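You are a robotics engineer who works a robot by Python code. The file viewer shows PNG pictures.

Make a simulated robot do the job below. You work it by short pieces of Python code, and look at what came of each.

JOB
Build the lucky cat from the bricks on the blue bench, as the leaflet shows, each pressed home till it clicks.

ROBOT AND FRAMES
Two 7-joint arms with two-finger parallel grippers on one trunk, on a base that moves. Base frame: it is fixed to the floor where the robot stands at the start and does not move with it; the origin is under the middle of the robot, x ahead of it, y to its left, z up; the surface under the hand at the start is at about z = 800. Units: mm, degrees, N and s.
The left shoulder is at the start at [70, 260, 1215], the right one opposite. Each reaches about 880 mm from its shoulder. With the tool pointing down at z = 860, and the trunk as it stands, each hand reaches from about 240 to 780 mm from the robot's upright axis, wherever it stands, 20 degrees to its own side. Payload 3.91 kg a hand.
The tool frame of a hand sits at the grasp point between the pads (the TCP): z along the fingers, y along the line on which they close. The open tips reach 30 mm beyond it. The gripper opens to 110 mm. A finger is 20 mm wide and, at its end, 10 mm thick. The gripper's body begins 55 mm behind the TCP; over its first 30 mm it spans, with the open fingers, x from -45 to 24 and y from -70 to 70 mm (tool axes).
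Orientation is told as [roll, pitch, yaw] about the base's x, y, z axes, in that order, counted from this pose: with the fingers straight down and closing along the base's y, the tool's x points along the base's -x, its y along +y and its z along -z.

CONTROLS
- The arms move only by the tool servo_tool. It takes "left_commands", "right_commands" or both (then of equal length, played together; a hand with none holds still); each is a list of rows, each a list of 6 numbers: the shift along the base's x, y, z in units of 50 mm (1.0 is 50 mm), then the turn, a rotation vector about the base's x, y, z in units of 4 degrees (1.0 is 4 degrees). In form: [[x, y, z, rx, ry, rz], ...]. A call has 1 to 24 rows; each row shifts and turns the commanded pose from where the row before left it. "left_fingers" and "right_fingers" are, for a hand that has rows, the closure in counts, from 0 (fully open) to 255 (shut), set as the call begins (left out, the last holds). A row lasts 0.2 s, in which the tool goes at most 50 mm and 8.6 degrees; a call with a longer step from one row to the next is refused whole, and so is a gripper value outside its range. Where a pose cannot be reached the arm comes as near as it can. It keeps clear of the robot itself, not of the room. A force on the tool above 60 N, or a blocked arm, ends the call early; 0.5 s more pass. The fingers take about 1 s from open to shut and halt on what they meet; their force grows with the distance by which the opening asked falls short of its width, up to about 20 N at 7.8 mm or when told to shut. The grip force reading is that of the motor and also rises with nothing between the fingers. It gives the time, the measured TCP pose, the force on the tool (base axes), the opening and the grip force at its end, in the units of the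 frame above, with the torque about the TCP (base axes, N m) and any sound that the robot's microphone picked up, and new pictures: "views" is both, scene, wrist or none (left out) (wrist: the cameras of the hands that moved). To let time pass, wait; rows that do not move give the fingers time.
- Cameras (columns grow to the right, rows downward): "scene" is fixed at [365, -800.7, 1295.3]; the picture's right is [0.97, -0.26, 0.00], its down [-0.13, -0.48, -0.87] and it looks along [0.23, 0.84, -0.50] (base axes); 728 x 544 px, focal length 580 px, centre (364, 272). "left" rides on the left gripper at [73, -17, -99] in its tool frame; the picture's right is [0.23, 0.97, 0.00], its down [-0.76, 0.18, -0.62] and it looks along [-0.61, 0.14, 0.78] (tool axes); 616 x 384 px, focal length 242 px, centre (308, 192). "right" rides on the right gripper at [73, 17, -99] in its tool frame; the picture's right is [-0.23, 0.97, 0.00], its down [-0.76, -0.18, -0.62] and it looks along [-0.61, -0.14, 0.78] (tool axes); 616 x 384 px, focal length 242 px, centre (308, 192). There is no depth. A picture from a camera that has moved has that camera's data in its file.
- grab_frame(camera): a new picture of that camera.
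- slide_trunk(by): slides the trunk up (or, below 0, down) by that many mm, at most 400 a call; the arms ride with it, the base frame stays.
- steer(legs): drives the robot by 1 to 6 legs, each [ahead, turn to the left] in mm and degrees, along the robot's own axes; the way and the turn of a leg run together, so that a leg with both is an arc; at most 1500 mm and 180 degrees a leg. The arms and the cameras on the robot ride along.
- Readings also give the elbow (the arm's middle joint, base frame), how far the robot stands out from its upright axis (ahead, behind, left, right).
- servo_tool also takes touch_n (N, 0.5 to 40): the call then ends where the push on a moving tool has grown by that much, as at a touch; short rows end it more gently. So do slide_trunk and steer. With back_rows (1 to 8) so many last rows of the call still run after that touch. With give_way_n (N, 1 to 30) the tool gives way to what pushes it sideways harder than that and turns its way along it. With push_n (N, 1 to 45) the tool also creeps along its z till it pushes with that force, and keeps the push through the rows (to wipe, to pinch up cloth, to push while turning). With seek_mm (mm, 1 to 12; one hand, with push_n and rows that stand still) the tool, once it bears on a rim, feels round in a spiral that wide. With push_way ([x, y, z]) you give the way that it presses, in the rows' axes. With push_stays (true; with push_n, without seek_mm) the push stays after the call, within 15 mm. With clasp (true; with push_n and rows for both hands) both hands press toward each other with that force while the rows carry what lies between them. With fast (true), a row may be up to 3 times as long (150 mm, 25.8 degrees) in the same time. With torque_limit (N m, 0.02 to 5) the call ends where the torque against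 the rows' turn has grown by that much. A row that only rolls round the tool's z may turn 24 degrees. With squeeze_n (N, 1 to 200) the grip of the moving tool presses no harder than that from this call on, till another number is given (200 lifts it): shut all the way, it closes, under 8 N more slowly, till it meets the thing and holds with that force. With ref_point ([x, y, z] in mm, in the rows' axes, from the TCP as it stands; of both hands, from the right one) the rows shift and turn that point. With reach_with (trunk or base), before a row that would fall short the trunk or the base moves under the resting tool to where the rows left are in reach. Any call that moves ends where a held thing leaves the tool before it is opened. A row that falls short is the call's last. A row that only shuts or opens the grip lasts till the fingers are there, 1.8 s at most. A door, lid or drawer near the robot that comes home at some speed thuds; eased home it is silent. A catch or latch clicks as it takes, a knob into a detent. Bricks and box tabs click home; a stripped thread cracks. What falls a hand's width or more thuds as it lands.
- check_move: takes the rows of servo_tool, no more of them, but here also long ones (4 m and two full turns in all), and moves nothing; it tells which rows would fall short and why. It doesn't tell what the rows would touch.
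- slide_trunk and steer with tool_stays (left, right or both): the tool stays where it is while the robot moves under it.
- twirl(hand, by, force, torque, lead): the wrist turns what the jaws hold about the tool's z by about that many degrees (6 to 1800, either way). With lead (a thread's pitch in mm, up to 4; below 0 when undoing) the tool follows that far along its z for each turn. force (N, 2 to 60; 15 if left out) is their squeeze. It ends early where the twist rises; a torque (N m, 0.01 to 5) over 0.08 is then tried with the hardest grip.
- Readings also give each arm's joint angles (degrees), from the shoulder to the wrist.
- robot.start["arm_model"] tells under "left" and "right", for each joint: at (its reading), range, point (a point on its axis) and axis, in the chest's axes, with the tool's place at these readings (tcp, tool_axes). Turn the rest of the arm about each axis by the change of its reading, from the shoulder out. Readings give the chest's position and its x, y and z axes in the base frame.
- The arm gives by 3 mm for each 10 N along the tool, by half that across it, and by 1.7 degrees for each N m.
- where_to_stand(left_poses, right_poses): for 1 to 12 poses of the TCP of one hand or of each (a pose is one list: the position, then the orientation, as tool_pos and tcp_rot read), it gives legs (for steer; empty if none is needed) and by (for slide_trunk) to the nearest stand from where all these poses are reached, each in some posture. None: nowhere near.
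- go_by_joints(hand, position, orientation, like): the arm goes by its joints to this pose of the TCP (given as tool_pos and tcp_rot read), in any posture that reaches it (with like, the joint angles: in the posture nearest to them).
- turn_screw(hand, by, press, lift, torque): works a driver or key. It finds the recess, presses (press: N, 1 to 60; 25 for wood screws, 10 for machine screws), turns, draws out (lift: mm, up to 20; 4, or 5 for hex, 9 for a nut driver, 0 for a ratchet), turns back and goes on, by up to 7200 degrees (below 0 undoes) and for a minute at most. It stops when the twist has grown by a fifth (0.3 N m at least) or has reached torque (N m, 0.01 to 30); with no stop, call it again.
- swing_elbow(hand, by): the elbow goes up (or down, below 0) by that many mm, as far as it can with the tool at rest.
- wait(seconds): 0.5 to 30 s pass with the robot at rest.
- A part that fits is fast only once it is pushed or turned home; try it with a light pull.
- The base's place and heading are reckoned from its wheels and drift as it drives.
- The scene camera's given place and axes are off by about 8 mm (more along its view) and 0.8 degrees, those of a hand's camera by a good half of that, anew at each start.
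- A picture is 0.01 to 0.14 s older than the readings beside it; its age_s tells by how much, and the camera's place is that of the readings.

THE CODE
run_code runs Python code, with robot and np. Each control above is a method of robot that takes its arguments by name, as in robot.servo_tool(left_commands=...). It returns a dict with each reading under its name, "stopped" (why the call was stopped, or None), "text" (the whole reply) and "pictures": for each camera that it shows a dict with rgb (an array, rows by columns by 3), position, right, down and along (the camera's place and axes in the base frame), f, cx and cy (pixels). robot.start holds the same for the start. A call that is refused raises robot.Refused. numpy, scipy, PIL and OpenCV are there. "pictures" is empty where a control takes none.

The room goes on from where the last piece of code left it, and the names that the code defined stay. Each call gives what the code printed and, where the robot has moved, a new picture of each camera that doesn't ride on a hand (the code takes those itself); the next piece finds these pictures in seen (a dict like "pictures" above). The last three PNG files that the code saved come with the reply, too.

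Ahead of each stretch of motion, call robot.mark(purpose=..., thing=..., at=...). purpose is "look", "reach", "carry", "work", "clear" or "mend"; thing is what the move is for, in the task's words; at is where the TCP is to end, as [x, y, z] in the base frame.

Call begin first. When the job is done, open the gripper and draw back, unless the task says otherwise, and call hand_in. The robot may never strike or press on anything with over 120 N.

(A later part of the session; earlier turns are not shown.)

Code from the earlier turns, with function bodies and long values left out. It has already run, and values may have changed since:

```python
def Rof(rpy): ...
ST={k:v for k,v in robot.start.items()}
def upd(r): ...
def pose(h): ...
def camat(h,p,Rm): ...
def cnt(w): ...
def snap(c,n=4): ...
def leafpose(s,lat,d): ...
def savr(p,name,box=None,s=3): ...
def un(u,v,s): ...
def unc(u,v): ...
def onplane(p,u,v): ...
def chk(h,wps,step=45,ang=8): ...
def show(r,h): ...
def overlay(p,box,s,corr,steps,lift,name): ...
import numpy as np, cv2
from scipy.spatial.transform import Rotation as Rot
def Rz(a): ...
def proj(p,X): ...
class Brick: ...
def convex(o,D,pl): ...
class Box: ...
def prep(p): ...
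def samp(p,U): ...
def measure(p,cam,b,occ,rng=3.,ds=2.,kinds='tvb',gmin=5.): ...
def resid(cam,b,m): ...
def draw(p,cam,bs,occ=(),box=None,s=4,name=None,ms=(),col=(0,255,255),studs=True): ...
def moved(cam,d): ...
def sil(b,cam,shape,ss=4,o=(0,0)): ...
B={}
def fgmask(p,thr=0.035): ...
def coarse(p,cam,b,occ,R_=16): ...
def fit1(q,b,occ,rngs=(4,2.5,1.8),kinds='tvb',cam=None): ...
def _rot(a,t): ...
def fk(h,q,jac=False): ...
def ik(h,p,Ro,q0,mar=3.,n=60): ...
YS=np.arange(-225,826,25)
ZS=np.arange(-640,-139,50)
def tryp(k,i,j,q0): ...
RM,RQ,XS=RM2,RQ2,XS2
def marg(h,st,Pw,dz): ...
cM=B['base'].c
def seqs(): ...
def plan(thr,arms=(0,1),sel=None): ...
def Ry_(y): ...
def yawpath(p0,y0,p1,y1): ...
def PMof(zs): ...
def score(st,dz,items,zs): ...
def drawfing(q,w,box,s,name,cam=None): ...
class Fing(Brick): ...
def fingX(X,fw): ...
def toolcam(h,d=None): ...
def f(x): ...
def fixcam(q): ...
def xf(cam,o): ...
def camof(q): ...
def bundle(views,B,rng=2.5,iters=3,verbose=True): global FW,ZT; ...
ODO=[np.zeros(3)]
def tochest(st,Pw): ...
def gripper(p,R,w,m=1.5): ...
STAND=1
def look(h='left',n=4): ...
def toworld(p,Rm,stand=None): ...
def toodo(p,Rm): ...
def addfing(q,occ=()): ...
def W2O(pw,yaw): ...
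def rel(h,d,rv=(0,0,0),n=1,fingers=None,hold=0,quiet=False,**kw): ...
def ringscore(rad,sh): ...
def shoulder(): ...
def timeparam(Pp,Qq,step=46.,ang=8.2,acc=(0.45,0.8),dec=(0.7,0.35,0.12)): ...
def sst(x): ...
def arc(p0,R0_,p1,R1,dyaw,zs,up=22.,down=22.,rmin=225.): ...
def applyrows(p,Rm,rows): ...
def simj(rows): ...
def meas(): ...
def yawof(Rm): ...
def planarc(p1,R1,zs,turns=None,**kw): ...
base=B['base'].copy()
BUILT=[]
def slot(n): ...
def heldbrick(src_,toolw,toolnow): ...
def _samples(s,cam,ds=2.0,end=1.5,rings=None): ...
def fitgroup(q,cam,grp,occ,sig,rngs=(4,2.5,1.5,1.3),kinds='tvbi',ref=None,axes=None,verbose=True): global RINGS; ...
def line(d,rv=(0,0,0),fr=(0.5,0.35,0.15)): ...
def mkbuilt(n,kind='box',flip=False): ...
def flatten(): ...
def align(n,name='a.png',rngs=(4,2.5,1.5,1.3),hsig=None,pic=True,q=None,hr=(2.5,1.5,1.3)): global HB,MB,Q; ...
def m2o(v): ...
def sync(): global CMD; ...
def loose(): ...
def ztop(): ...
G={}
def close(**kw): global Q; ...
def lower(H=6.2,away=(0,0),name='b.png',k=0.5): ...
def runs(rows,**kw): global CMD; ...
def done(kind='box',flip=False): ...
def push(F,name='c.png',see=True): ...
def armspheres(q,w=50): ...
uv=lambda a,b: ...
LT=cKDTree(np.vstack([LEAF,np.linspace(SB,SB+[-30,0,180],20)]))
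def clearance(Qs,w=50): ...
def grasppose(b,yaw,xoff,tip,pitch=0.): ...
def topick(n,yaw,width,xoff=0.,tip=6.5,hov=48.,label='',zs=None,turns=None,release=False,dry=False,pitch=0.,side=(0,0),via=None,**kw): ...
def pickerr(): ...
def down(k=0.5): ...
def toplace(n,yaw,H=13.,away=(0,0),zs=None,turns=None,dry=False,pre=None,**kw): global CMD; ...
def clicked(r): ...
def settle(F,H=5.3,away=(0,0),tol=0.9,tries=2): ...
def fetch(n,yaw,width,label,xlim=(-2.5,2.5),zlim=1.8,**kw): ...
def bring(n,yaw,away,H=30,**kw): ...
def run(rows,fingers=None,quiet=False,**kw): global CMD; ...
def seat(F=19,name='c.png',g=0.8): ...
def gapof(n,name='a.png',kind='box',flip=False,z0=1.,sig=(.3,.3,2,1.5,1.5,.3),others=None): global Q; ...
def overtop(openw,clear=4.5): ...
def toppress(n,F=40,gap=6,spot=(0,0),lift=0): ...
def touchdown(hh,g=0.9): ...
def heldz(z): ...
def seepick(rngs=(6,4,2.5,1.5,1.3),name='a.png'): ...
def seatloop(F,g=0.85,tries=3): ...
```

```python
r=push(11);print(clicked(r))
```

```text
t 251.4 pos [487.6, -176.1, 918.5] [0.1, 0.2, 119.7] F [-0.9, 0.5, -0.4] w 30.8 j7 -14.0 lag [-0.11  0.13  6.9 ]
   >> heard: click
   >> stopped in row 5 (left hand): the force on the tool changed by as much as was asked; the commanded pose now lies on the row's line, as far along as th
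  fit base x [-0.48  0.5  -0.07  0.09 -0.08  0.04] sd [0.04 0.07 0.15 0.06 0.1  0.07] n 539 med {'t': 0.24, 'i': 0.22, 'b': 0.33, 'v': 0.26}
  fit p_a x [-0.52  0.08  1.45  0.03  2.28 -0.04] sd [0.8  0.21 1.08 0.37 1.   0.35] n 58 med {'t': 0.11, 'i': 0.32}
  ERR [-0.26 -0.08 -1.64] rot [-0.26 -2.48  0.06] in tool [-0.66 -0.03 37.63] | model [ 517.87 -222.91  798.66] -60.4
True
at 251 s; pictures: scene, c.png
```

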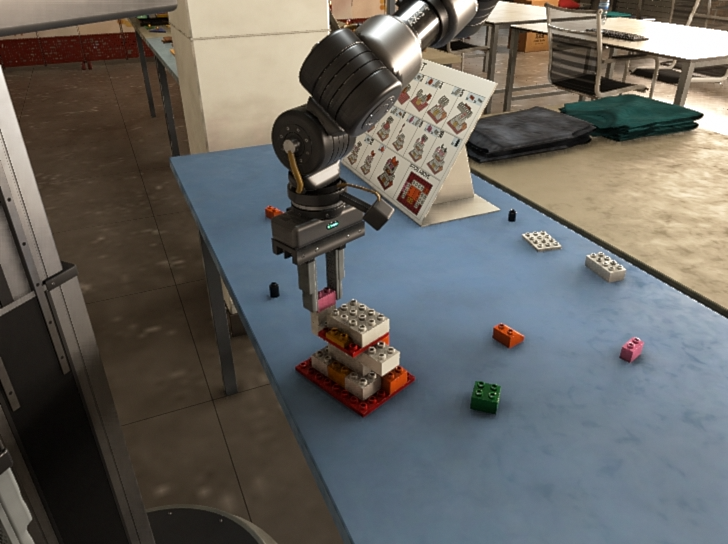

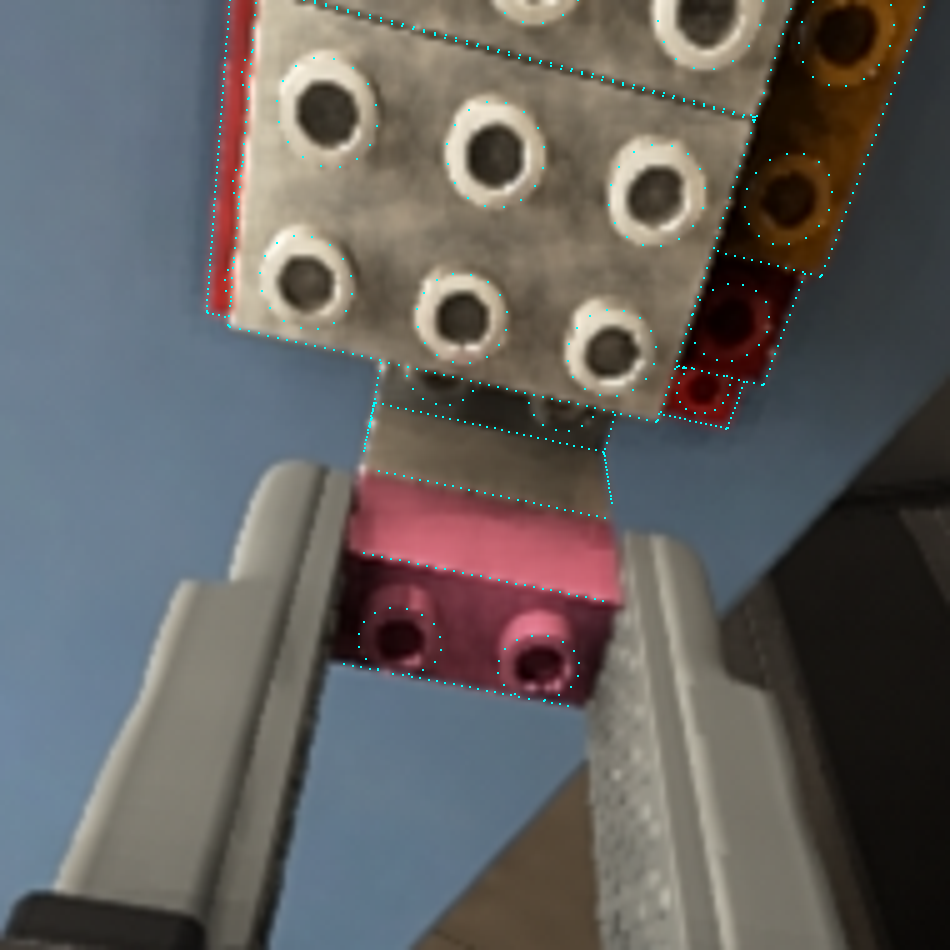

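```python
done()
import inspect
print(len(BUILT), list(BUILT.keys()) if isinstance(BUILT,dict) else BUILT)
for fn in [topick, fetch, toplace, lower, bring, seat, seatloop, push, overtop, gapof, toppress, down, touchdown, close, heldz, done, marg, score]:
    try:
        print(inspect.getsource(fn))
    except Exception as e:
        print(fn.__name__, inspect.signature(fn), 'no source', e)
```

```text
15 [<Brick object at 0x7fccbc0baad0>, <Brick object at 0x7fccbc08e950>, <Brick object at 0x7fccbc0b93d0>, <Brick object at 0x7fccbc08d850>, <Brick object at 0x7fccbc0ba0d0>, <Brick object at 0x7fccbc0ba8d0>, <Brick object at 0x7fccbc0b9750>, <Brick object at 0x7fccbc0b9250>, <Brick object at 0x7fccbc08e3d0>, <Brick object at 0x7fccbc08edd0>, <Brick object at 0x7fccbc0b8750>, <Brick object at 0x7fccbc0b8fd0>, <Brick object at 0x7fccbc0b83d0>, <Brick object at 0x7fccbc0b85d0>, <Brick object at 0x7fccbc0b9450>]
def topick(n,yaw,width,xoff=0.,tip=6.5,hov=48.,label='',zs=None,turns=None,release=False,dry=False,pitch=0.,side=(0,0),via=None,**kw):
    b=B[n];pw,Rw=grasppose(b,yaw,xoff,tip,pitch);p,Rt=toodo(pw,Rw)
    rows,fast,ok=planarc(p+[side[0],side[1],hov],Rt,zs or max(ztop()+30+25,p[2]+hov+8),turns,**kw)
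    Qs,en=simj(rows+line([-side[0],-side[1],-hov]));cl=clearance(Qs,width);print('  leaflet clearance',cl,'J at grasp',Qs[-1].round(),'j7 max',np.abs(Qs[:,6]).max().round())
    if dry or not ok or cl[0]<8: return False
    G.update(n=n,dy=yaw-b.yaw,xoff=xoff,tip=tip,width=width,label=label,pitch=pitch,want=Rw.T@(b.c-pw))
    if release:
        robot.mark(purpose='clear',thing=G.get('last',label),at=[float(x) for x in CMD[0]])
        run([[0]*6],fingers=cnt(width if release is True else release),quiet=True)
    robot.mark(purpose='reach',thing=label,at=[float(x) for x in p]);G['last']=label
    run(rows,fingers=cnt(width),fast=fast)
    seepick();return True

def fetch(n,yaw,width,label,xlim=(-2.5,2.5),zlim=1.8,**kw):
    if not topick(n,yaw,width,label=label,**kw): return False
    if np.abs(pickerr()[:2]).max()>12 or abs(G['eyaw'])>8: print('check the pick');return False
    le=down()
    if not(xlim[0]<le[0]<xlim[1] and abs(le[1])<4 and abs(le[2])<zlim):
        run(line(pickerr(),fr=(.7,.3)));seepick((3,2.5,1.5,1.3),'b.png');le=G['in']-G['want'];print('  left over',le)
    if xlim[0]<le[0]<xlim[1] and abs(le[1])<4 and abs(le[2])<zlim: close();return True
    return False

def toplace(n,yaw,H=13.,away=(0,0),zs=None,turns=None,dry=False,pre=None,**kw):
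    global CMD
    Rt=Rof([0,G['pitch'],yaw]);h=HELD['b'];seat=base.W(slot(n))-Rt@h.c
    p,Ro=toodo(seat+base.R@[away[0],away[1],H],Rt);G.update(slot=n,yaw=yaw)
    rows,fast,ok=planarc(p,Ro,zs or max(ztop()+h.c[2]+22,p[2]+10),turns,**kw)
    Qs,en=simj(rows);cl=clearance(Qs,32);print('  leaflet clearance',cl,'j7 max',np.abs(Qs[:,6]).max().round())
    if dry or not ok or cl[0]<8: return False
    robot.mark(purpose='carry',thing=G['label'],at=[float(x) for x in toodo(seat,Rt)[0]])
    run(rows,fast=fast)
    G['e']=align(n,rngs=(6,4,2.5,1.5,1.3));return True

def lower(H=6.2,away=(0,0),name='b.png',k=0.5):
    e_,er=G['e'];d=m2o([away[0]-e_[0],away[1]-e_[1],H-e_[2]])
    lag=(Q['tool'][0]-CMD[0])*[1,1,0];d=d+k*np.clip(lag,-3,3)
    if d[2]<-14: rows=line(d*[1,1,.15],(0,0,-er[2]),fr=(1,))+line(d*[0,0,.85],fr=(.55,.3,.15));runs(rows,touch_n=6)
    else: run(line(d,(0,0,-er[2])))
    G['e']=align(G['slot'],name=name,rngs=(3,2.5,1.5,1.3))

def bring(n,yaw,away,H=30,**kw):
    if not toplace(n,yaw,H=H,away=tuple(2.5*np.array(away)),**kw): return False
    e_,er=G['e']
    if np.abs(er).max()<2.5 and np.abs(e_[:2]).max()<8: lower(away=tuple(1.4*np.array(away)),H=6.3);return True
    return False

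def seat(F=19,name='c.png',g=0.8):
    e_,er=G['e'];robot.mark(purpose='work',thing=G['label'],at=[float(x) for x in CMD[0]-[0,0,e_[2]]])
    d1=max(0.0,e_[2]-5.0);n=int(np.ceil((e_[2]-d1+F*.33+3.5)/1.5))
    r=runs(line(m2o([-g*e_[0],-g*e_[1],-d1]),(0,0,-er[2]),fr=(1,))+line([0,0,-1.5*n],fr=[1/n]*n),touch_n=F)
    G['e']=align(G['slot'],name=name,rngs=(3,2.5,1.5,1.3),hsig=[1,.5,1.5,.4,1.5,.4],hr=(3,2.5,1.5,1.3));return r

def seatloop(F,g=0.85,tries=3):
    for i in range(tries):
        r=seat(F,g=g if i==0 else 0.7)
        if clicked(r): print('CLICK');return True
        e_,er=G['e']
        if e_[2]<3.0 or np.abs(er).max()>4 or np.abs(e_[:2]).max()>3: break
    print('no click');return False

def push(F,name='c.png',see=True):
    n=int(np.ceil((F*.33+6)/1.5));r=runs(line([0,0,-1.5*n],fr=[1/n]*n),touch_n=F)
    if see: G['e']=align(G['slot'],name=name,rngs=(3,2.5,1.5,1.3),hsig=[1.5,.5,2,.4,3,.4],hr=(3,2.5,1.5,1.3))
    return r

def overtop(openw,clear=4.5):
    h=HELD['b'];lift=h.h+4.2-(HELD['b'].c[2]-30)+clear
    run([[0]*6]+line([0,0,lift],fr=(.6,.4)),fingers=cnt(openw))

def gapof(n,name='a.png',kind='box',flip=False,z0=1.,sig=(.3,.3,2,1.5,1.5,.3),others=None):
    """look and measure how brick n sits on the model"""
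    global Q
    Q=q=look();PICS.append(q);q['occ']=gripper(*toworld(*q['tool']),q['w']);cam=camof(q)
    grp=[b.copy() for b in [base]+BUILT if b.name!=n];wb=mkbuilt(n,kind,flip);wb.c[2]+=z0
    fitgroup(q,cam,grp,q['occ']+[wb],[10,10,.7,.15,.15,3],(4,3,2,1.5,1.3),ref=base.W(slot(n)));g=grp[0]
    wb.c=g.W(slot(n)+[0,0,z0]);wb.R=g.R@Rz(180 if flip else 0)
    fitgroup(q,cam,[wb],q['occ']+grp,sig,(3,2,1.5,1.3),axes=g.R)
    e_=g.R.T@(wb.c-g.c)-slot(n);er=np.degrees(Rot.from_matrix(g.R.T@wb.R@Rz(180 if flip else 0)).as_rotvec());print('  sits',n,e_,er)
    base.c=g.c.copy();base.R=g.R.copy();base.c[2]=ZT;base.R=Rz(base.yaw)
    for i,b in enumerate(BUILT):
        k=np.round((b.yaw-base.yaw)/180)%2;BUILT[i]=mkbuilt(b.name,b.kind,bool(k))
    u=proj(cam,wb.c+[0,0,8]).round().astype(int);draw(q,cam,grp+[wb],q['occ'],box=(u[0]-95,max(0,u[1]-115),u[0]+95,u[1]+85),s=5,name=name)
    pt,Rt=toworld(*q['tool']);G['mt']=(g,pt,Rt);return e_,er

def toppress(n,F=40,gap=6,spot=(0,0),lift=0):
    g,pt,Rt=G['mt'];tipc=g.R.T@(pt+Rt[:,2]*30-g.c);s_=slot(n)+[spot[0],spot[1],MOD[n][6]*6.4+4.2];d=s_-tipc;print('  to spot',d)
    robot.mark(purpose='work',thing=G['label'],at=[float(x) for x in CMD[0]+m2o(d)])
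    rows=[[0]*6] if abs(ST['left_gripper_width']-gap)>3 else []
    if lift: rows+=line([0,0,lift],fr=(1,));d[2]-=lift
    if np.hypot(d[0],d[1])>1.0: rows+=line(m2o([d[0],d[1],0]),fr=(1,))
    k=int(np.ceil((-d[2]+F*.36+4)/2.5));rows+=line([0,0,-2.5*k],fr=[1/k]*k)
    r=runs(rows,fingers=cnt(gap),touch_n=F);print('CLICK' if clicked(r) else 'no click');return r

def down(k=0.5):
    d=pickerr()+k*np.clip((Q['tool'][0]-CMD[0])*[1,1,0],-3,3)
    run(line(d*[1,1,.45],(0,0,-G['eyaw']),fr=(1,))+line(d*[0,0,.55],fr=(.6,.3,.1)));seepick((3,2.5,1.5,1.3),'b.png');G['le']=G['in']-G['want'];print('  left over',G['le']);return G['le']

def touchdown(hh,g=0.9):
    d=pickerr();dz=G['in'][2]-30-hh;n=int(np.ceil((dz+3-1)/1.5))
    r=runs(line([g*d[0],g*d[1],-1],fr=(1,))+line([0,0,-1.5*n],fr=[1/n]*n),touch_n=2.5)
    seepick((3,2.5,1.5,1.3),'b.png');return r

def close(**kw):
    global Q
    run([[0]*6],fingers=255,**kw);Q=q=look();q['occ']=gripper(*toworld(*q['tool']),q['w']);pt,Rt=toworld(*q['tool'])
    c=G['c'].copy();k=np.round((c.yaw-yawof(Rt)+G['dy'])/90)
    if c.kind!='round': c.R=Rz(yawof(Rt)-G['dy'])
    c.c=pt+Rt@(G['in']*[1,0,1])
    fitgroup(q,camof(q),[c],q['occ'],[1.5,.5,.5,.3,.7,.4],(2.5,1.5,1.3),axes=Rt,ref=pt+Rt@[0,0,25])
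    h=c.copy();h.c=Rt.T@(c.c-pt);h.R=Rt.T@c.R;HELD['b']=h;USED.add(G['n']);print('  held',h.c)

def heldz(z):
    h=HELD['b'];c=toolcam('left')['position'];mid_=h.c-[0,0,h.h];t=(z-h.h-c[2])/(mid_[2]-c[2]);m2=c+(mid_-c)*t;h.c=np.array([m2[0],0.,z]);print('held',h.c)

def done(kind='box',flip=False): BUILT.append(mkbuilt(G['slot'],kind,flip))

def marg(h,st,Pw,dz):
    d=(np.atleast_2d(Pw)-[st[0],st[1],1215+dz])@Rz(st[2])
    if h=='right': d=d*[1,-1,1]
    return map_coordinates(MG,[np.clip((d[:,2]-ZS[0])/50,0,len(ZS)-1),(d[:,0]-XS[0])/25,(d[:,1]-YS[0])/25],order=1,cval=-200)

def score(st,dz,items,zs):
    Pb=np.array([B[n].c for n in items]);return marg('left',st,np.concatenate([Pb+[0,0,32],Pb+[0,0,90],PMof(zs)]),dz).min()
at 251 s; pictures: none, as the robot has not moved
```

```python
from PIL import Image
s=robot.grab_frame(camera='scene');s=s['pictures']['scene']
Image.fromarray(s['rgb']).resize((1456,1088),Image.LANCZOS).save('a.png')
l=robot.grab_frame(camera='left')['pictures']['left']
Image.fromarray(l['rgb']).resize((1232,768),Image.LANCZOS).save('b.png')
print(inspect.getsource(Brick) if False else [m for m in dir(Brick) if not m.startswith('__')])
print(ST.keys())
print(ST['text'])
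```

```text
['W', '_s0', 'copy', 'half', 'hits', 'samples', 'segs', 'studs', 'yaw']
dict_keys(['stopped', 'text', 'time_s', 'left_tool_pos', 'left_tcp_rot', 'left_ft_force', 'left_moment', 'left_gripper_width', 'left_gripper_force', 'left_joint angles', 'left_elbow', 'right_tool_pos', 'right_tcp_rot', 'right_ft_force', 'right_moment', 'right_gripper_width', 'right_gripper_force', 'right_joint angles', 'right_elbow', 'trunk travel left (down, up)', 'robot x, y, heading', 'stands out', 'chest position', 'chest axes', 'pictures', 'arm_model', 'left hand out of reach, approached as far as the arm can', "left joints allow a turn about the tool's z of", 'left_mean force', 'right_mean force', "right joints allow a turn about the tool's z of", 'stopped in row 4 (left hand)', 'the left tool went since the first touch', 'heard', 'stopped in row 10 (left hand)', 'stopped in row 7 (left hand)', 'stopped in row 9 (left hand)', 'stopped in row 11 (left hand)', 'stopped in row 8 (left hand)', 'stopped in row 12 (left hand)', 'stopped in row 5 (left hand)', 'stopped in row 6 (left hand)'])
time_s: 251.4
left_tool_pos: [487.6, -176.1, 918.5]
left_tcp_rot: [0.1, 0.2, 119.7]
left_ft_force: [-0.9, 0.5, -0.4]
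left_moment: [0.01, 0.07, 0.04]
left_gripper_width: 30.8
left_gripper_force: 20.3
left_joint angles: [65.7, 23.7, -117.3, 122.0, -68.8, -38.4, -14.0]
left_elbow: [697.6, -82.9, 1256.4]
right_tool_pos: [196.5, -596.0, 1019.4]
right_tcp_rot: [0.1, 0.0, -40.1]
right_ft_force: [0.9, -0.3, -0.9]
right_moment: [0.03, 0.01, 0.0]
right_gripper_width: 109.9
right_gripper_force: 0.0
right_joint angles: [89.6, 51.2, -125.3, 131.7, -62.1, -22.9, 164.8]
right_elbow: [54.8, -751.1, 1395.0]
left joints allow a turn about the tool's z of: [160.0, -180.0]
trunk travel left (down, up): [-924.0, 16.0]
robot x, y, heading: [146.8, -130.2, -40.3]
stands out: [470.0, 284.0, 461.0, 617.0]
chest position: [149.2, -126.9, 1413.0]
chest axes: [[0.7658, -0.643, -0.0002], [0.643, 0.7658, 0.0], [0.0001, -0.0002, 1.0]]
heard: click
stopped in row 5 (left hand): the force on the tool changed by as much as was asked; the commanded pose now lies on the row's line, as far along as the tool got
at 251 s; pictures: a.png, b.png
```

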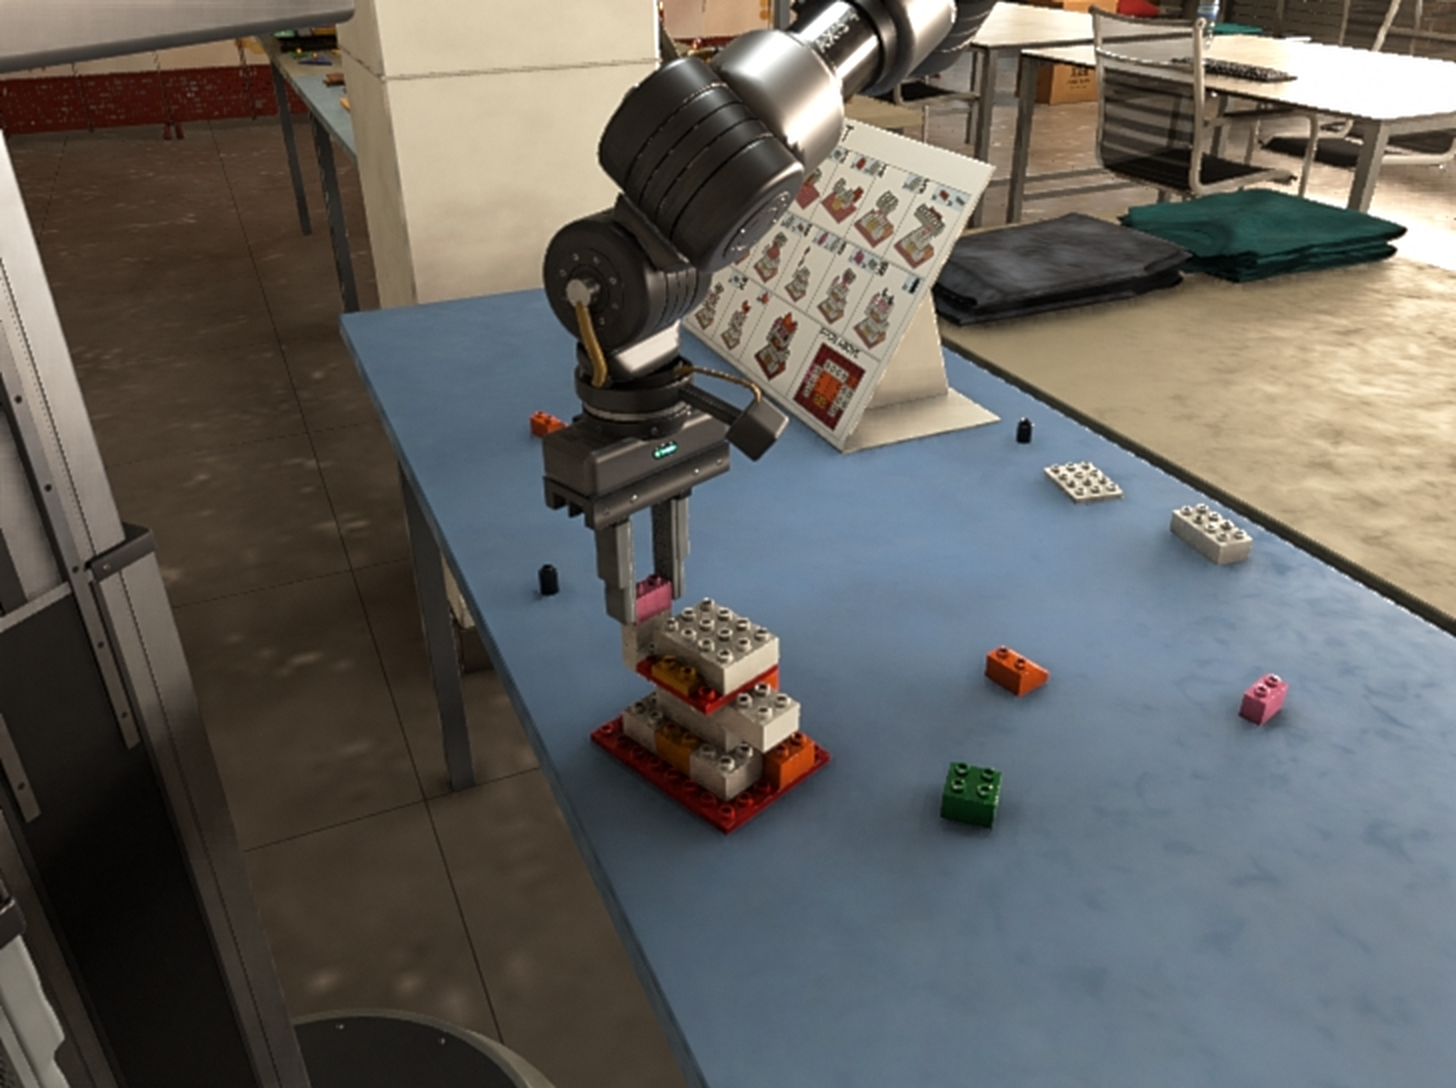

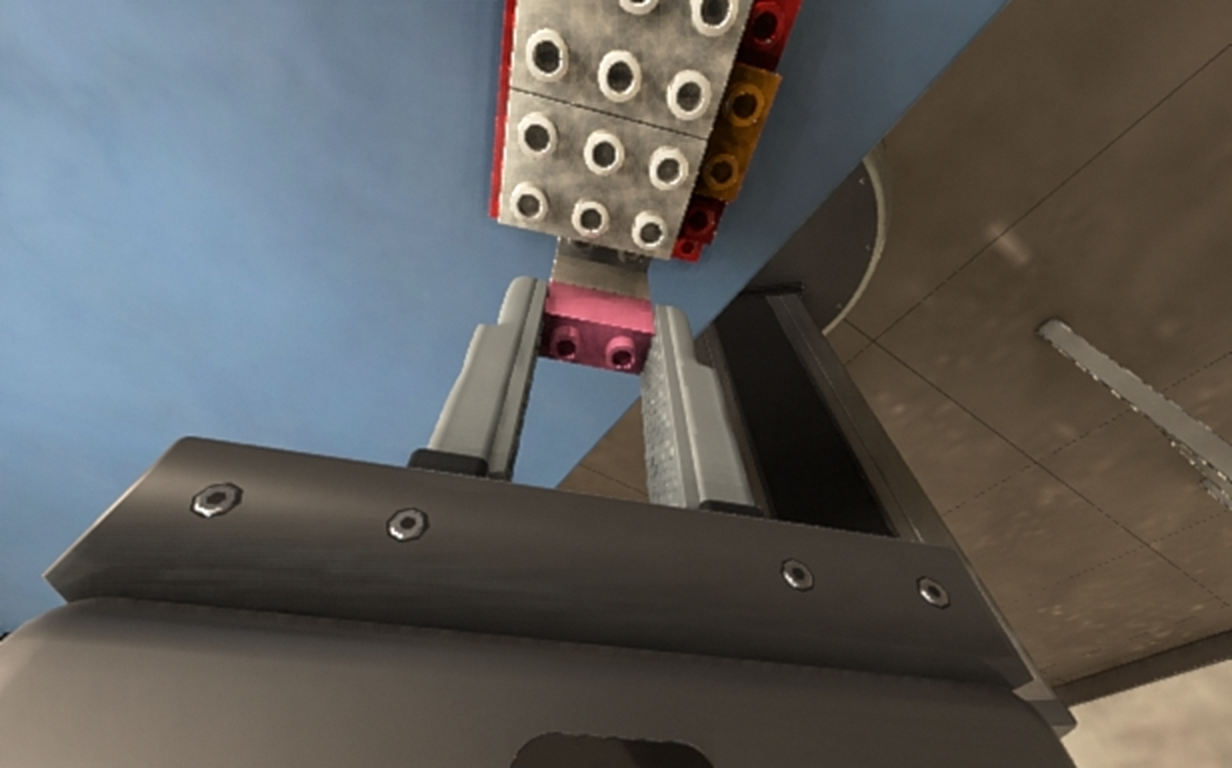

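```python
cM=np.array([base.c[0],base.c[1],0.]) if cM[2]==0 else np.array([base.c[0],base.c[1],cM[2]]);print(cM,XS[[0,-1]],YS[[0,-1]],ZS[[0,-1]])
e0=np.array([276,767.]);e1=np.array([452,-465.]);ed=(e1-e0)/np.linalg.norm(e1-e0);nrm=np.array([ed[1],-ed[0]]);print(nrm,(np.array([147,-130])-e0)@nrm)
seq=[('w24y',[925,985]),('p_b',[925,985]),('k_b',[937,990]),('k_a',[937,990]),('w34',[940,990]),('s_b',[950,1010]),('s_a',[950,1010])]
off=0 if cM[2]==0 else cM[2]
dzs=[-50,0,50,100,150,200]
def table(st):
    return np.array([[score(st,dz,[n],[z-off for z in zs]) for dz in dzs] for n,zs in seq])
print(table((147,-130,-40.3)).round())
res=[]
for x in range(60,320,15):
  for y in range(-260,260,20):
    if (np.array([x,y])-e0)@nrm<130: continue
    for th in range(-75,-15,5):
        T=table((x,y,th));res.append((T.max(1).min(),T.min(0).max(),x,y,th))
res.sort(reverse=True);print(np.round(res[:10]))
res.sort(key=lambda r:-r[1]);print(np.round(res[:10]))
```

```text
[ 517.87 -222.91  797.88] [-275  800] [-225  825] [-640 -140]
[-0.99 -0.14] 254.55844122715712
[[ -59.  -59.  -51.  -33.  -44.  -74.]
 [ -59.  -59.  -51.  -33.  -31.  -56.]
 [ -59.  -59.  -52.  -35.   -7.  -32.]
 [-213. -195. -162. -113.  -15.   28.]
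 [ -59.  -59.  -52.  -35.   -7.  -24.]
 [ -59.  -59.  -56.  -43.  -20.   18.]
 [ -59.  -59.  -56.  -43.  -20.   18.]]
[[ 17. -40. 210. 120. -65.]
 [ 12. -23. 180. 140. -75.]
 [ 12. -27. 195. 160. -75.]
 [ 12. -61. 225. 100. -55.]
 [ 11. -50. 210. 140. -65.]
 [ 10. -37. 165. 140. -75.]
 [ 10. -46. 180.  80. -60.]
 [ 10. -38. 180. 120. -70.]
 [ 10. -38. 210. 100. -60.]
 [ 10. -29. 210. 140. -70.]]
[[   3.   -8.  210.  140.  -75.]
 [ -11.  -11.  165.   40.  -75.]
 [  -4.  -12.  225.  120.  -70.]
 [   8.  -12.  195.  140.  -75.]
 [ -12.  -12.  165.   20.  -70.]
 [ -13.  -13.  165.    0.  -70.]
 [ -13.  -13.  150.   20.  -75.]
 [ -14.  -14.  165.  -20.  -65.]
 [ -14.  -14.  195. -120.  -45.]
 [ -16.  -16.  165.   20.  -75.]]
at 251 s; pictures: none, as the robot has not moved
```

```python
dzs=[75,100,125,150,175,200,212]
print(table((210,120,-65)).round())
res=[]
for x in range(170,260,8):
  for y in range(40,200,10):
    if (np.array([x,y])-e0)@nrm<130: continue
    for th in range(-85,-45,3):
        T=table((x,y,th))
        # best with one trunk change
        b1=max(min(T[:k].min(0).max(),T[k:].min(0).max()) for k in range(1,7))
        res.append((T.max(1).min(),b1,T.min(0).max(),x,y,th))
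res.sort(reverse=True);print(np.round(res[:6]))
res.sort(key=lambda r:-r[1]);print(np.round(res[:6]))
print(table(res[0][3:]).round())
print(table((249,-79,-50)).round());print(table((192,83,-50)).round())
```

```text
[[ 38.  31.  23.  16.   0. -18. -26.]
 [ -6. -18. -29. -40. -51. -61. -68.]
 [ 55.  65.  78.  95. 100.  87.  79.]
 [-55. -30.  -9.   8.  17.  17.  17.]
 [ 55.  65.  78.  95.  83.  66.  58.]
 [ 48.  57.  67.  82.  99.  89.  80.]
 [-74. -48. -21.   7.  23.  23.  23.]]
[[  8.   8. -17. 194. 150. -76.]
 [  7.   7. -22. 202. 140. -73.]
 [  7.   7. -11. 202. 150. -76.]
 [  7.   7. -20. 186. 140. -76.]
 [  6.   6. -18. 186. 170. -82.]
 [  6.   6. -20. 210. 140. -73.]]
[[  8.   8. -17. 194. 150. -76.]
 [  7.   7. -22. 202. 140. -73.]
 [  7.   7. -11. 202. 150. -76.]
 [  7.   7. -20. 186. 140. -76.]
 [  6.   6. -18. 186. 170. -82.]
 [  6.   6. -20. 210. 140. -73.]]
[[ 41.  32.  25.  18.   2. -16. -24.]
 [  8.  -2. -10. -17. -32. -48. -56.]
 [ 40.  52.  65.  77.  93.  80.  71.]
 [-80. -53. -26.   0.  15.  15.  15.]
 [ 40.  52.  65.  77.  78.  67.  59.]
 [ 33.  42.  55.  67.  80.  94.  87.]
 [-61. -34. -11.   6.  15.  15.  15.]]
[[ -61.  -53.  -39.  -23.   -1.   26.   35.]
 [ -61.  -53.  -39.  -23.   -1.   26.   32.]
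 [ -63.  -54.  -43.  -26.   -6.   20.   33.]
 [-184. -160. -137. -114.  -92.  -71.  -61.]
 [ -63.  -54.  -43.  -26.   -6.   20.   33.]
 [ -70.  -61.  -53.  -39.  -23.   -1.   12.]
 [ -70.  -61.  -53.  -39.  -23.   -1.   12.]]
[[ -14.  -23.  -33.  -43.  -54.  -64.  -72.]
 [ -58.  -70.  -83.  -95. -108. -120. -126.]
 [  90.   90.   82.   73.   58.   41.   33.]
 [ -28.   -1.   18.   29.   35.   35.   35.]
 [  71.   62.   53.   44.   34.   22.   16.]
 [  83.   83.   71.   58.   46.   33.   27.]
 [ -85.  -58.  -19.   34.   63.   63.   63.]]
at 251 s; pictures: none, as the robot has not moved
```

```python
def legend(st,legs):
    x,y,th=st;out=[]
    for a,t in legs:
        for k in range(10):
            m=np.radians(th+t/20);x+=a/10*np.cos(m);y+=a/10*np.sin(m);th+=t/10;out.append((x,y,th))
    return np.array(out)
st0=(146.8,-130.2,-40.3)
def sc(st,dz,its):
    return min(score(st,dz,[n],[z-off for z in zs]) for n,zs in seq if n in its)
for its in (['w24y','p_b'],['w24y','p_b','k_b']):
  res=[]
  for a in range(0,200,10):
    for t in range(-40,50,5):
        st=legend(st0,[[a,t]])[-1]
        if (st[:2]-e0)@nrm<130: continue
        for dz in (200,212): res.append((sc(st,dz,its),a,t,dz,*st))
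  res.sort(reverse=True);print(its,'one leg');print(np.round(res[:3]))
  res=[]
  for t1 in range(0,90,10):
    for a1 in (0,30,60):
      for a2 in range(30,150,10):
        for t2 in range(-100,10,5):
            st=legend(st0,[[a1,t1],[a2,t2]])[-1]
            if (st[:2]-e0)@nrm<130: continue
            m=sc(st,212,its);res.append((min(m,36)-.12*(abs(t1)+abs(t2)),m,a1,t1,a2,t2,*st))
  res.sort(reverse=True);print('two legs');print(np.round(res[:5]))
```

```text
['w24y', 'p_b'] one leg
[[  -5.  130.   10.  212.  253. -205.  -30.]
 [  -6.  160.   15.  212.  281. -217.  -25.]
 [  -6.  120.   10.  200.  245. -199.  -30.]]
two legs
[[   3.   17.    0.   60.  130.  -55.  271. -147.  -35.]
 [   3.   16.   30.   60.  100.  -55.  270. -148.  -35.]
 [   2.   16.   60.   60.   70.  -55.  270. -150.  -35.]
 [   2.   21.   60.   80.   70.  -80.  267. -131.  -40.]
 [   2.   21.   30.   80.  100.  -80.  267. -131.  -40.]]
['w24y', 'p_b', 'k_b'] one leg
[[  -8.  130.   10.  212.  253. -205.  -30.]
 [  -9.  160.   15.  212.  281. -217.  -25.]
 [  -9.  160.   20.  200.  284. -211.  -20.]]
two legs
[[   2.   16.    0.   60.  130.  -55.  271. -147.  -35.]
 [   2.   16.   30.   60.  100.  -55.  270. -148.  -35.]
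 [   1.   15.   60.   60.   70.  -55.  270. -150.  -35.]
 [   1.    2.    0.   10.  130.    0.  259. -196.  -30.]
 [   0.   20.   60.   80.   60.  -80.  257. -131.  -40.]]
at 251 s; pictures: none, as the robot has not moved
```

```python
dzs=[0,25,50,75,150,175,200]
res=[]
for x in range(180,260,8):
  for y in range(50,190,10):
    if (np.array([x,y])-e0)@nrm<130: continue
    for th in range(-78,-45,3):
        T=table((x,y,th))
        res.append((min(T[:2].min(0).max(),T[2:].min(0).max()),x,y,th,(np.array([x,y])-e0)@nrm))
res.sort(reverse=True);print(np.round(res[:8]))
print(table(res[0][1:4]).round())
q=look();cam=camof(q)
from PIL import ImageDraw
im=Image.fromarray(np.clip(q['rgb']*1.8,0,255).astype(np.uint8)).resize((1232,768),Image.LANCZOS);d=ImageDraw.Draw(im)
for r_ in (300,680,900):
  for a in range(-200,-60,10):
    P=np.array([147+r_*np.cos(np.radians(a)),-130+r_*np.sin(np.radians(a)),0]);u=proj(cam,P)*2
    d.ellipse([u[0]-3,u[1]-3,u[0]+3,u[1]+3],fill=(0,255,255));d.text((u[0]+4,u[1]),str(a),fill=(255,255,0))
im.save('a.png')
rr=snap('right');Image.fromarray(np.clip(rr['rgb']*1.6,0,255).astype(np.uint8)).resize((1232,768),Image.LANCZOS).save('b.png')
```

```text
[[ 17. 196. 130. -69. 169.]
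 [ 16. 204. 130. -69. 161.]
 [ 16. 180. 160. -78. 181.]
 [ 16. 220. 120. -63. 147.]
 [ 15. 188. 160. -78. 173.]
 [ 15. 204. 140. -69. 160.]
 [ 15. 196. 140. -72. 168.]
 [ 14. 196. 150. -75. 166.]]
[[  38.   39.   39.   31.    7.   -8.  -26.]
 [  17.    9.   -1.   -9.  -34.  -45.  -56.]
 [  38.   39.   39.   44.   85.   92.   78.]
 [-118. -105.  -88.  -67.    7.   19.   19.]
 [  38.   39.   39.   44.   85.   78.   62.]
 [  38.   38.   39.   39.   73.   87.   81.]
 [-136. -117.  -90.  -64.   13.   28.   28.]]
at 251 s; pictures: a.png, b.png
```

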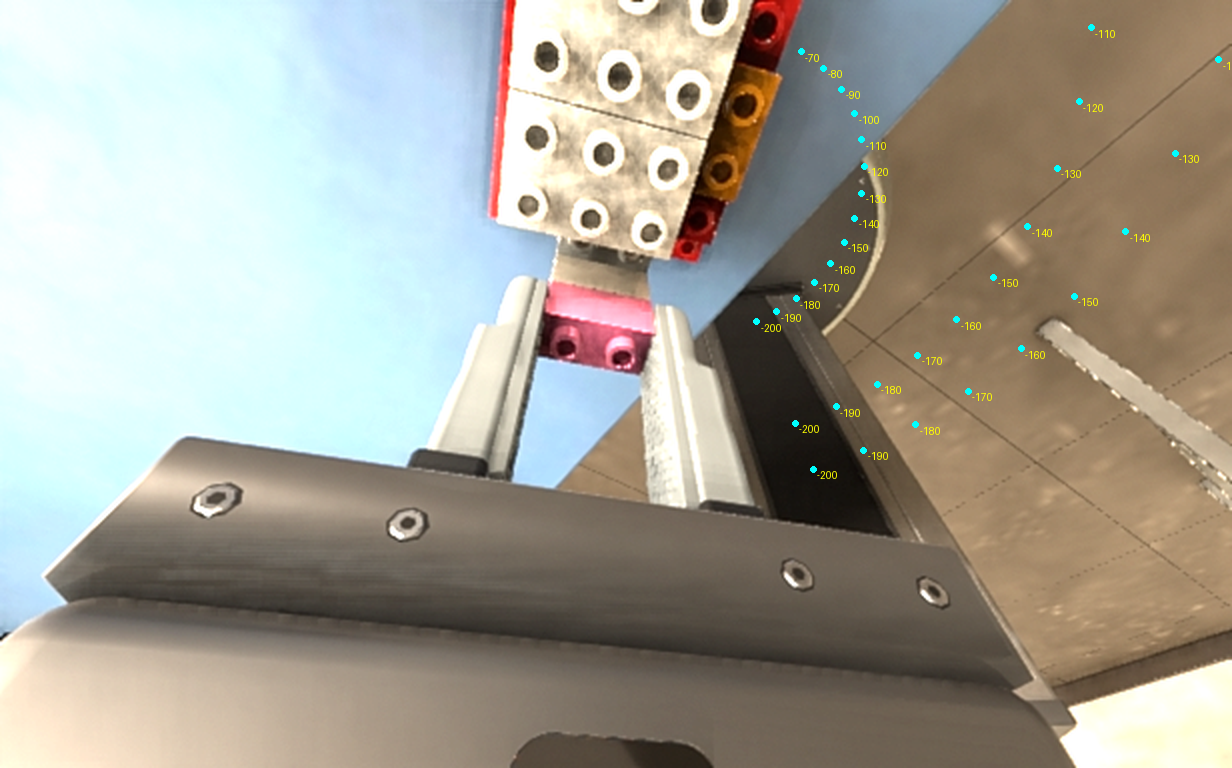

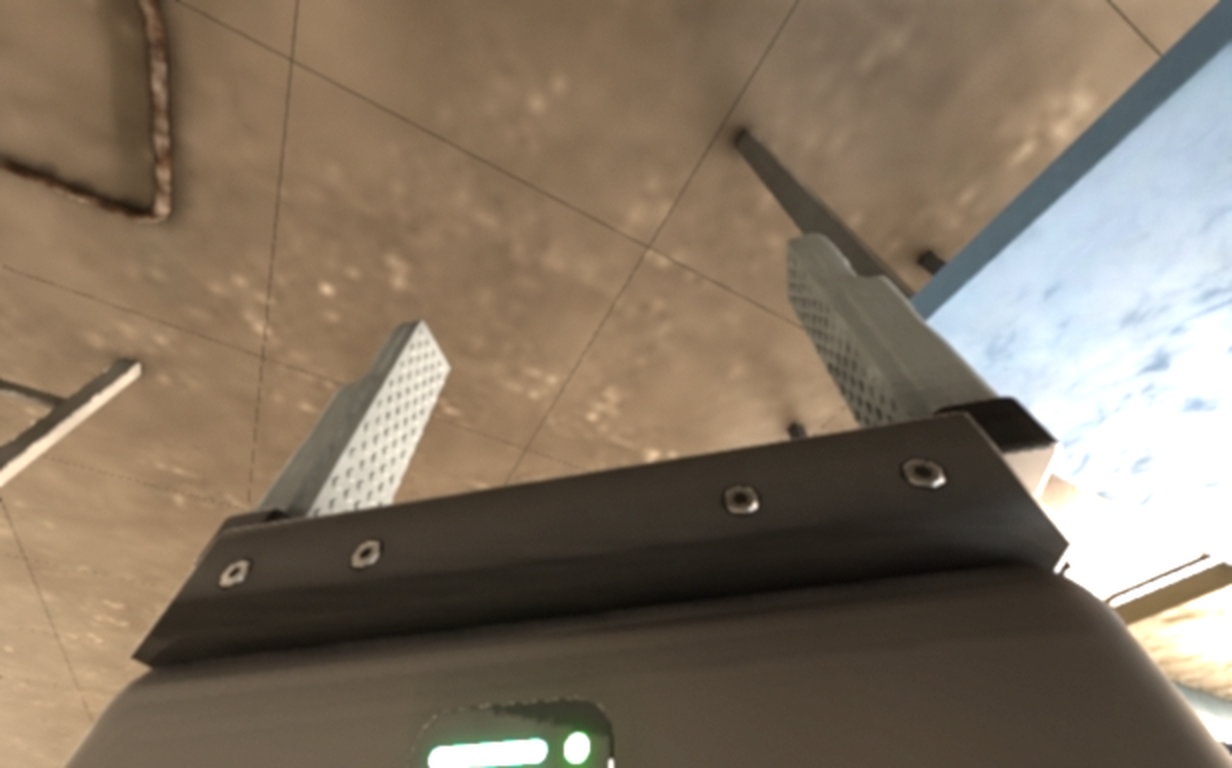

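```python
import copy
print(LT.data.shape,LT.data.min(0),LT.data.max(0))
L_=LT.data;m=L_[:,1]<260
for z in range(800,1080,30):
    k=m&(abs(L_[:,2]-z)<15)
    if k.any():
        d_=np.linalg.norm(L_[k,:2]-B['k_b'].c[:2],axis=1);print(z,d_.min().round(),L_[k][d_.argmin()].round())
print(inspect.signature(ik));q0=np.array(ST['left_joint angles'])
A_=np.array(ST['chest axes']);c_=np.array(ST['chest position'])
p,Rm=pose('left');out=ik('left',A_@(p-c_),A_@Rm,q0);print(out)
print(fk('left',q0,True)[3]@A_+c_)
print([ (j['range']) for j in robot.start['arm_model']['left']['joints']] if 'joints' in robot.start['arm_model']['left'] else robot.start['arm_model']['left'])
```

```text
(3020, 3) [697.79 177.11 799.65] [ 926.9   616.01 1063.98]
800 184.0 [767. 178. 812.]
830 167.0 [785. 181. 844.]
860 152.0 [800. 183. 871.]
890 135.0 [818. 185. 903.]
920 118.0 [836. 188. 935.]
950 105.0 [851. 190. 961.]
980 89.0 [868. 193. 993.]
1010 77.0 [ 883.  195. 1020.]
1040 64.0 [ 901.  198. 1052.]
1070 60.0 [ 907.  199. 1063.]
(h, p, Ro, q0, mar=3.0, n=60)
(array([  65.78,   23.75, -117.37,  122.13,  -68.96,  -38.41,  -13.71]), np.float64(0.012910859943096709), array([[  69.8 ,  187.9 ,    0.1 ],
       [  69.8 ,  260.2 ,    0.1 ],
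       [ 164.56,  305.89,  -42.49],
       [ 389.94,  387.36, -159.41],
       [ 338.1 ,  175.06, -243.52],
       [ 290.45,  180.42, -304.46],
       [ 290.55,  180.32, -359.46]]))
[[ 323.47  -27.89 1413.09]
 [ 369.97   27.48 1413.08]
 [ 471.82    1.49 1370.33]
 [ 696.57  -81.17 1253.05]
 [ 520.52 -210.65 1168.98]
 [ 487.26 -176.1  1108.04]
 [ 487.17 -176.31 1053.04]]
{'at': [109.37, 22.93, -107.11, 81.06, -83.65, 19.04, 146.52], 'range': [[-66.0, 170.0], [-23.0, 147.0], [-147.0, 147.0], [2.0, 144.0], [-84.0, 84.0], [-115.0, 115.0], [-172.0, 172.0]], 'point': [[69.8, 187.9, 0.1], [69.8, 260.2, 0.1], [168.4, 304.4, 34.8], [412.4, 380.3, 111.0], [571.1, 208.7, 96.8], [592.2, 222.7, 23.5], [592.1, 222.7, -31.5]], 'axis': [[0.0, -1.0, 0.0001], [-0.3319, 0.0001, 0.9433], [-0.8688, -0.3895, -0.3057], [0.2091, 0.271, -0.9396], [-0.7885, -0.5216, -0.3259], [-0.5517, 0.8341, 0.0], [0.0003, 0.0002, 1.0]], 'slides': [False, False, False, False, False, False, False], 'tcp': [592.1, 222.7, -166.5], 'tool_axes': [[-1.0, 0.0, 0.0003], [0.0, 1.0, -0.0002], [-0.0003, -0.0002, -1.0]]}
at 251 s; pictures: none, as the robot has not moved
```

```python
def simstand(st,dz,targets,q0=None,w=14,n=14):
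    """follow straight paths through world targets [(p,R)] from the present chest-relative pose; returns list of (q,err,clear)"""
    A=Rz(st[2]).T;c=np.array([st[0],st[1],1213+dz])+Rz(st[2])@[0,3,0]
    keep=(ST['chest axes'],ST['chest position'],ODO[STAND].copy());ST['chest axes']=A.tolist();ST['chest position']=c.tolist();ODO[STAND]=ODO[STAND]*0
    q=np.array(ST['left_joint angles']) if q0 is None else q0;out=[]
    try:
        for p1,R1 in targets:
            p0,R0=fk('left',q)[:2];p1c=A@(np.array(p1)-c);R1c=A@R1;rv=Rot.from_matrix(R1c@R0.T).as_rotvec()
            for t in np.linspace(0,1,n)[1:]:
                q,e,PT=ik('left',p0+(p1c-p0)*t,Rot.from_rotvec(rv*t).as_matrix()@R0,q)
            out.append((q.copy(),e,clearance([q],w),PT[3]@A+c))
    finally:
        ST['chest axes'],ST['chest position']=keep[:2];ODO[STAND]=keep[2]
    return out
def leanR(yaw,az,a):
    # wrist leans toward azimuth az by a degrees
    ax=np.array([-np.sin(np.radians(az)),np.cos(np.radians(az)),0]);return Rot.from_rotvec(ax*np.radians(a)).as_matrix()@Rof([0,0,yaw])
kb=B['k_b'].c+[0,0,19.2]
for st,dz in(((249,-79,-50),212),((253,-134,-40),200),((192,83,-50),175),((196,130,-69),175),((196,130,-69),0)):
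  print(st,dz)
  for yaw,az,a in((74,0,0),(30,0,0),(120,0,0),(30,-60,5),(0,-90,5),(30,-60,9),(0,-90,9)):
    Rt=leanR(yaw,az,a);p=kb-Rt[:,2]*30
    o=simstand(st,dz,[([520,-220,990],Rof([0,0,100])),(p+[0,-30,50],Rt),(p,Rt)])
    print('  ',yaw,az,a,o[-1][0].round(),round(o[-1][1],1),o[-1][2],o[-1][3].round())
```

```text
(249, -79, -50) 212
   74 0 0 [  51.   71. -121.   66.  -22.   11. -140.] 0.1 (7.8, 0, 16) [ 831.  180. 1320.]
   30 0 0 [  60.   65. -144.   63.   -8.   15. -169.] 20.3 (17.9, 0, 16) [ 842.  146. 1315.]
   120 0 0 [  50.   71. -119.   66.  -23.   11.  -95.] 0.1 (7.8, 0, 16) [ 830.  182. 1319.]
   30 -60 5 [  61.   63. -144.   62.  -15.   16. -169.] 19.9 (32.9, 0, 16) [ 846.  130. 1313.]
   0 -90 5 [  65.   55. -144.   77.  -31.  -11. -169.] 149.2 (56.1, 0, 33) [ 853.   77. 1305.]
   30 -60 9 [  62.   61. -144.   60.  -21.   17. -169.] 19.4 (45.9, 0, 16) [ 848.  116. 1309.]
   0 -90 9 [  66.   54. -144.   79.  -35.  -13. -169.] 140.3 (54.4, 0, 33) [ 855.   70. 1308.]
(253, -134, -40) 200
   74 0 0 [  57.   65. -118.   60.  -31.   12. -150.] 0.1 (7.5, 0, 16) [ 802.  181. 1300.]
   30 0 0 [  60.   56. -144.   50.   -9.   24. -169.] 50.2 (13.5, 0, 11) [ 812.  134. 1277.]
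   120 0 0 [  56.   65. -116.   60.  -32.   12. -105.] 0.1 (7.5, 0, 16) [ 800.  183. 1299.]
   30 -60 5 [  65.   54. -144.   56.  -20.   18. -169.] 51.8 (40.6, 0, 16) [ 821.  121. 1290.]
   0 -90 5 [  73.   50. -144.   84.  -41.  -18. -169.] 171.7 (61.7, 0, 31) [ 838.   82. 1315.]
   30 -60 9 [  66.   53. -144.   58.  -26.   16. -169.] 51.8 (52.0, 0, 16) [ 825.  110. 1294.]
   0 -90 9 [  73.   49. -144.   84.  -44.  -18. -169.] 162.4 (61.4, 0, 31) [ 838.   75. 1314.]
(192, 83, -50) 175
   74 0 0 [  68.   57. -124.   58.  -37.   14. -134.] 0.1 (8.2, 0, 16) [ 802.  237. 1285.]
   30 0 0 [  74.   54. -140.   60.  -27.   17. -169.] 0.1 (9.1, 0, 16) [ 807.  221. 1299.]
   120 0 0 [  65.   58. -118.   57.  -41.   12.  -92.] 0.1 (8.0, 0, 16) [ 800.  242. 1279.]
   30 -60 5 [  73.   50. -141.   55.  -32.   22. -169.] 0.1 (26.0, 0, 16) [ 805.  196. 1291.]
   0 -90 5 [  78.   47. -144.   73.  -37.   -1. -169.] 116.5 (26.7, 0, 34) [ 808.  169. 1306.]
   30 -60 9 [  72.   47. -143.   50.  -35.   27. -169.] 0.1 (40.4, 0, 16) [ 802.  174. 1281.]
   0 -90 9 [  78.   46. -144.   73.  -40.   -1. -169.] 112.0 (27.0, 0, 34) [ 807.  160. 1306.]
(196, 130, -69) 175
   74 0 0 [  58.   78. -126.   70.  -23.   12. -124.] 0.1 (9.2, 0, 16) [ 835.  215. 1316.]
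   30 0 0 [  66.   76. -139.   70.  -18.   13. -164.] 0.1 (9.7, 0, 16) [ 838.  203. 1322.]
   120 0 0 [  56.   78. -123.   70.  -24.   12.  -79.] 0.1 (9.2, 0, 16) [ 835.  217. 1315.]
   30 -60 5 [  65.   73. -136.   67.  -25.   17. -165.] 0.1 (26.4, 0, 16) [ 838.  186. 1314.]
   0 -90 5 [  43.   59. -144.   30.    7.   44. -169.] 77.7 (7.8, 0, 10) [ 806.  155. 1218.]
   30 -60 9 [  65.   71. -136.   63.  -30.   20. -166.] 0.1 (40.7, 0, 16) [ 837.  170. 1306.]
   0 -90 9 [  64.   63. -144.   66.  -24.    9. -169.] 92.4 (55.3, 0, 16) [ 830.  126. 1282.]
(196, 130, -69) 0
   74 0 0 [  69.   98.  -96.   89.  -63.    3. -135.] 0.1 (8.2, 0, 16) [ 812.  317. 1218.]
   30 0 0 [  -1.  104.  -48.   93.  -40.   12. -169.] 0.1 (9.1, 0, 16) [ 823.  272. 1280.]
   120 0 0 [ 69.  98. -96.  89. -63.   3. -89.] 0.1 (8.2, 0, 16) [ 812.  317. 1218.]
   30 -60 5 [ -16.  104.  -33.   89.  -46.   15. -169.] 0.1 (26.0, 0, 16) [ 830.  251. 1276.]
   0 -90 5 [ 120.   89. -144.  109.  -81.  -17. -169.] 119.4 (23.7, 0, 33) [ 831.  264. 1203.]
   30 -60 9 [ 119.   90. -144.   87.  -76.   -1. -169.] 40.5 (41.5, 0, 34) [ 831.  266. 1202.]
   0 -90 9 [ 118.   87. -144.  108.  -81.  -15. -169.] 111.8 (25.5, 0, 33) [ 835.  250. 1210.]
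at 251 s; pictures: none, as the robot has not moved
```

```python
res=[]
for x in range(230,290,5):
  for y in range(-130,-40,5):
    if (np.array([x,y])-e0)@nrm<135: continue
    for th in range(-60,-35,2):
        res.append((sc((x,y,th),200,['w24y','p_b','k_b']),x,y,th,(np.array([x,y])-e0)@nrm))
res.sort(reverse=True);print(np.round(res[:8]))
from scipy.optimize import least_squares
def legsto(st0,st1,x0):
    f=lambda v:np.r_[legend(st0,[[0,v[0]],[v[1],v[2]],[0,v[3]]])[-1]-st1,0.2*(v[2]-x0[2])]
    v=least_squares(f,x0).x;return [[0,v[0]],[v[1],v[2]],[0,v[3]]]
stF=res[0][1:4]
legs=legsto(st0,np.array(stF,float),[67,115,0,-77]);print(np.round(legs,1))
path=legend(st0,legs)
Ar=np.array(ST['chest axes']);cr=np.array(ST['chest position'])
PTr=fk('right',np.array(ST['right_joint angles']),True)[3];pts=np.array([PTr[3]+(PTr[4]-PTr[3])*t for t in np.linspace(0,1,5)]+[PTr[1]+(PTr[3]-PTr[1])*t for t in np.linspace(0,1,5)])
print(min(np.linalg.norm(pts@Rz(s[2]).T+[s[0],s[1],1413]-[365,-800,1295],axis=1).min() for s in path))
for nm,p,Rt in(('w24y',B['w24y'].c+[0,0,36.5],Rof([0,0,92])),('p_b',B['p_b'].c+[0,0,36.5],Rof([0,0,117]))):
  for yw in(119.6,29.6,209.6):
    o=simstand(stF,200,[(p+[0,0,48],Rt),(p,Rt),(p+[0,0,120],Rt),(base.c+[0,0,180],Rof([0,0,yw])),(base.c+[0,0,125],Rof([0,0,yw]))])
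    print(nm,yw,[round(x[1],1) for x in o],o[1][0].round(),o[-1][0].round(),o[1][2])
```

```text
[[ 37. 255. -45. -54. 136.]
 [ 36. 255. -55. -52. 137.]
 [ 36. 250. -45. -54. 141.]
 [ 35. 250. -55. -52. 142.]
 [ 35. 255. -50. -52. 136.]
 [ 35. 245. -45. -54. 146.]
 [ 35. 255. -65. -50. 138.]
 [ 33. 245. -55. -52. 147.]]
[[  0.   78.5]
 [137.7   0. ]
 [  0.  -92.2]]
130.177978005345
w24y 119.6 [np.float64(0.1), np.float64(0.1), np.float64(0.1), np.float64(0.0), np.float64(0.1)] [  63.   48. -121.   50.  -37.   14. -109.] [  67.   11. -117.  116.  -72.  -33.    9.] (216.8, 0, 8)
w24y 29.6 [np.float64(0.1), np.float64(0.1), np.float64(0.1), np.float64(0.0), np.float64(0.1)] [  63.   48. -121.   50.  -37.   14. -109.] [  71.    9. -122.  117.  -67.  -32.  -79.] (216.8, 0, 8)
w24y 209.6 [np.float64(0.1), np.float64(0.1), np.float64(0.1), np.float64(0.1), np.float64(0.1)] [  63.   48. -121.   50.  -37.   14. -109.] [  65.   12. -113.  116.  -76.  -34.   99.] (216.8, 0, 8)
p_b 119.6 [np.float64(0.1), np.float64(0.1), np.float64(0.1), np.float64(0.0), np.float64(0.1)] [  65.   24. -117.   42.  -48.    9.  -72.] [  66.   11. -114.  116.  -75.  -34.    9.] (334.3, 0, 5)
p_b 29.6 [np.float64(0.1), np.float64(0.1), np.float64(0.1), np.float64(0.0), np.float64(0.1)] [  65.   24. -117.   42.  -48.    9.  -72.] [  71.    8. -122.  117.  -67.  -32.  -79.] (334.3, 0, 5)
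p_b 209.6 [np.float64(0.1), np.float64(0.1), np.float64(0.1), np.float64(0.4), np.float64(0.1)] [  65.   24. -117.   42.  -48.    9.  -72.] [  65.   12. -113.  116.  -76.  -34.   99.] (334.3, 0, 5)
at 251 s; pictures: none, as the robot has not moved
```

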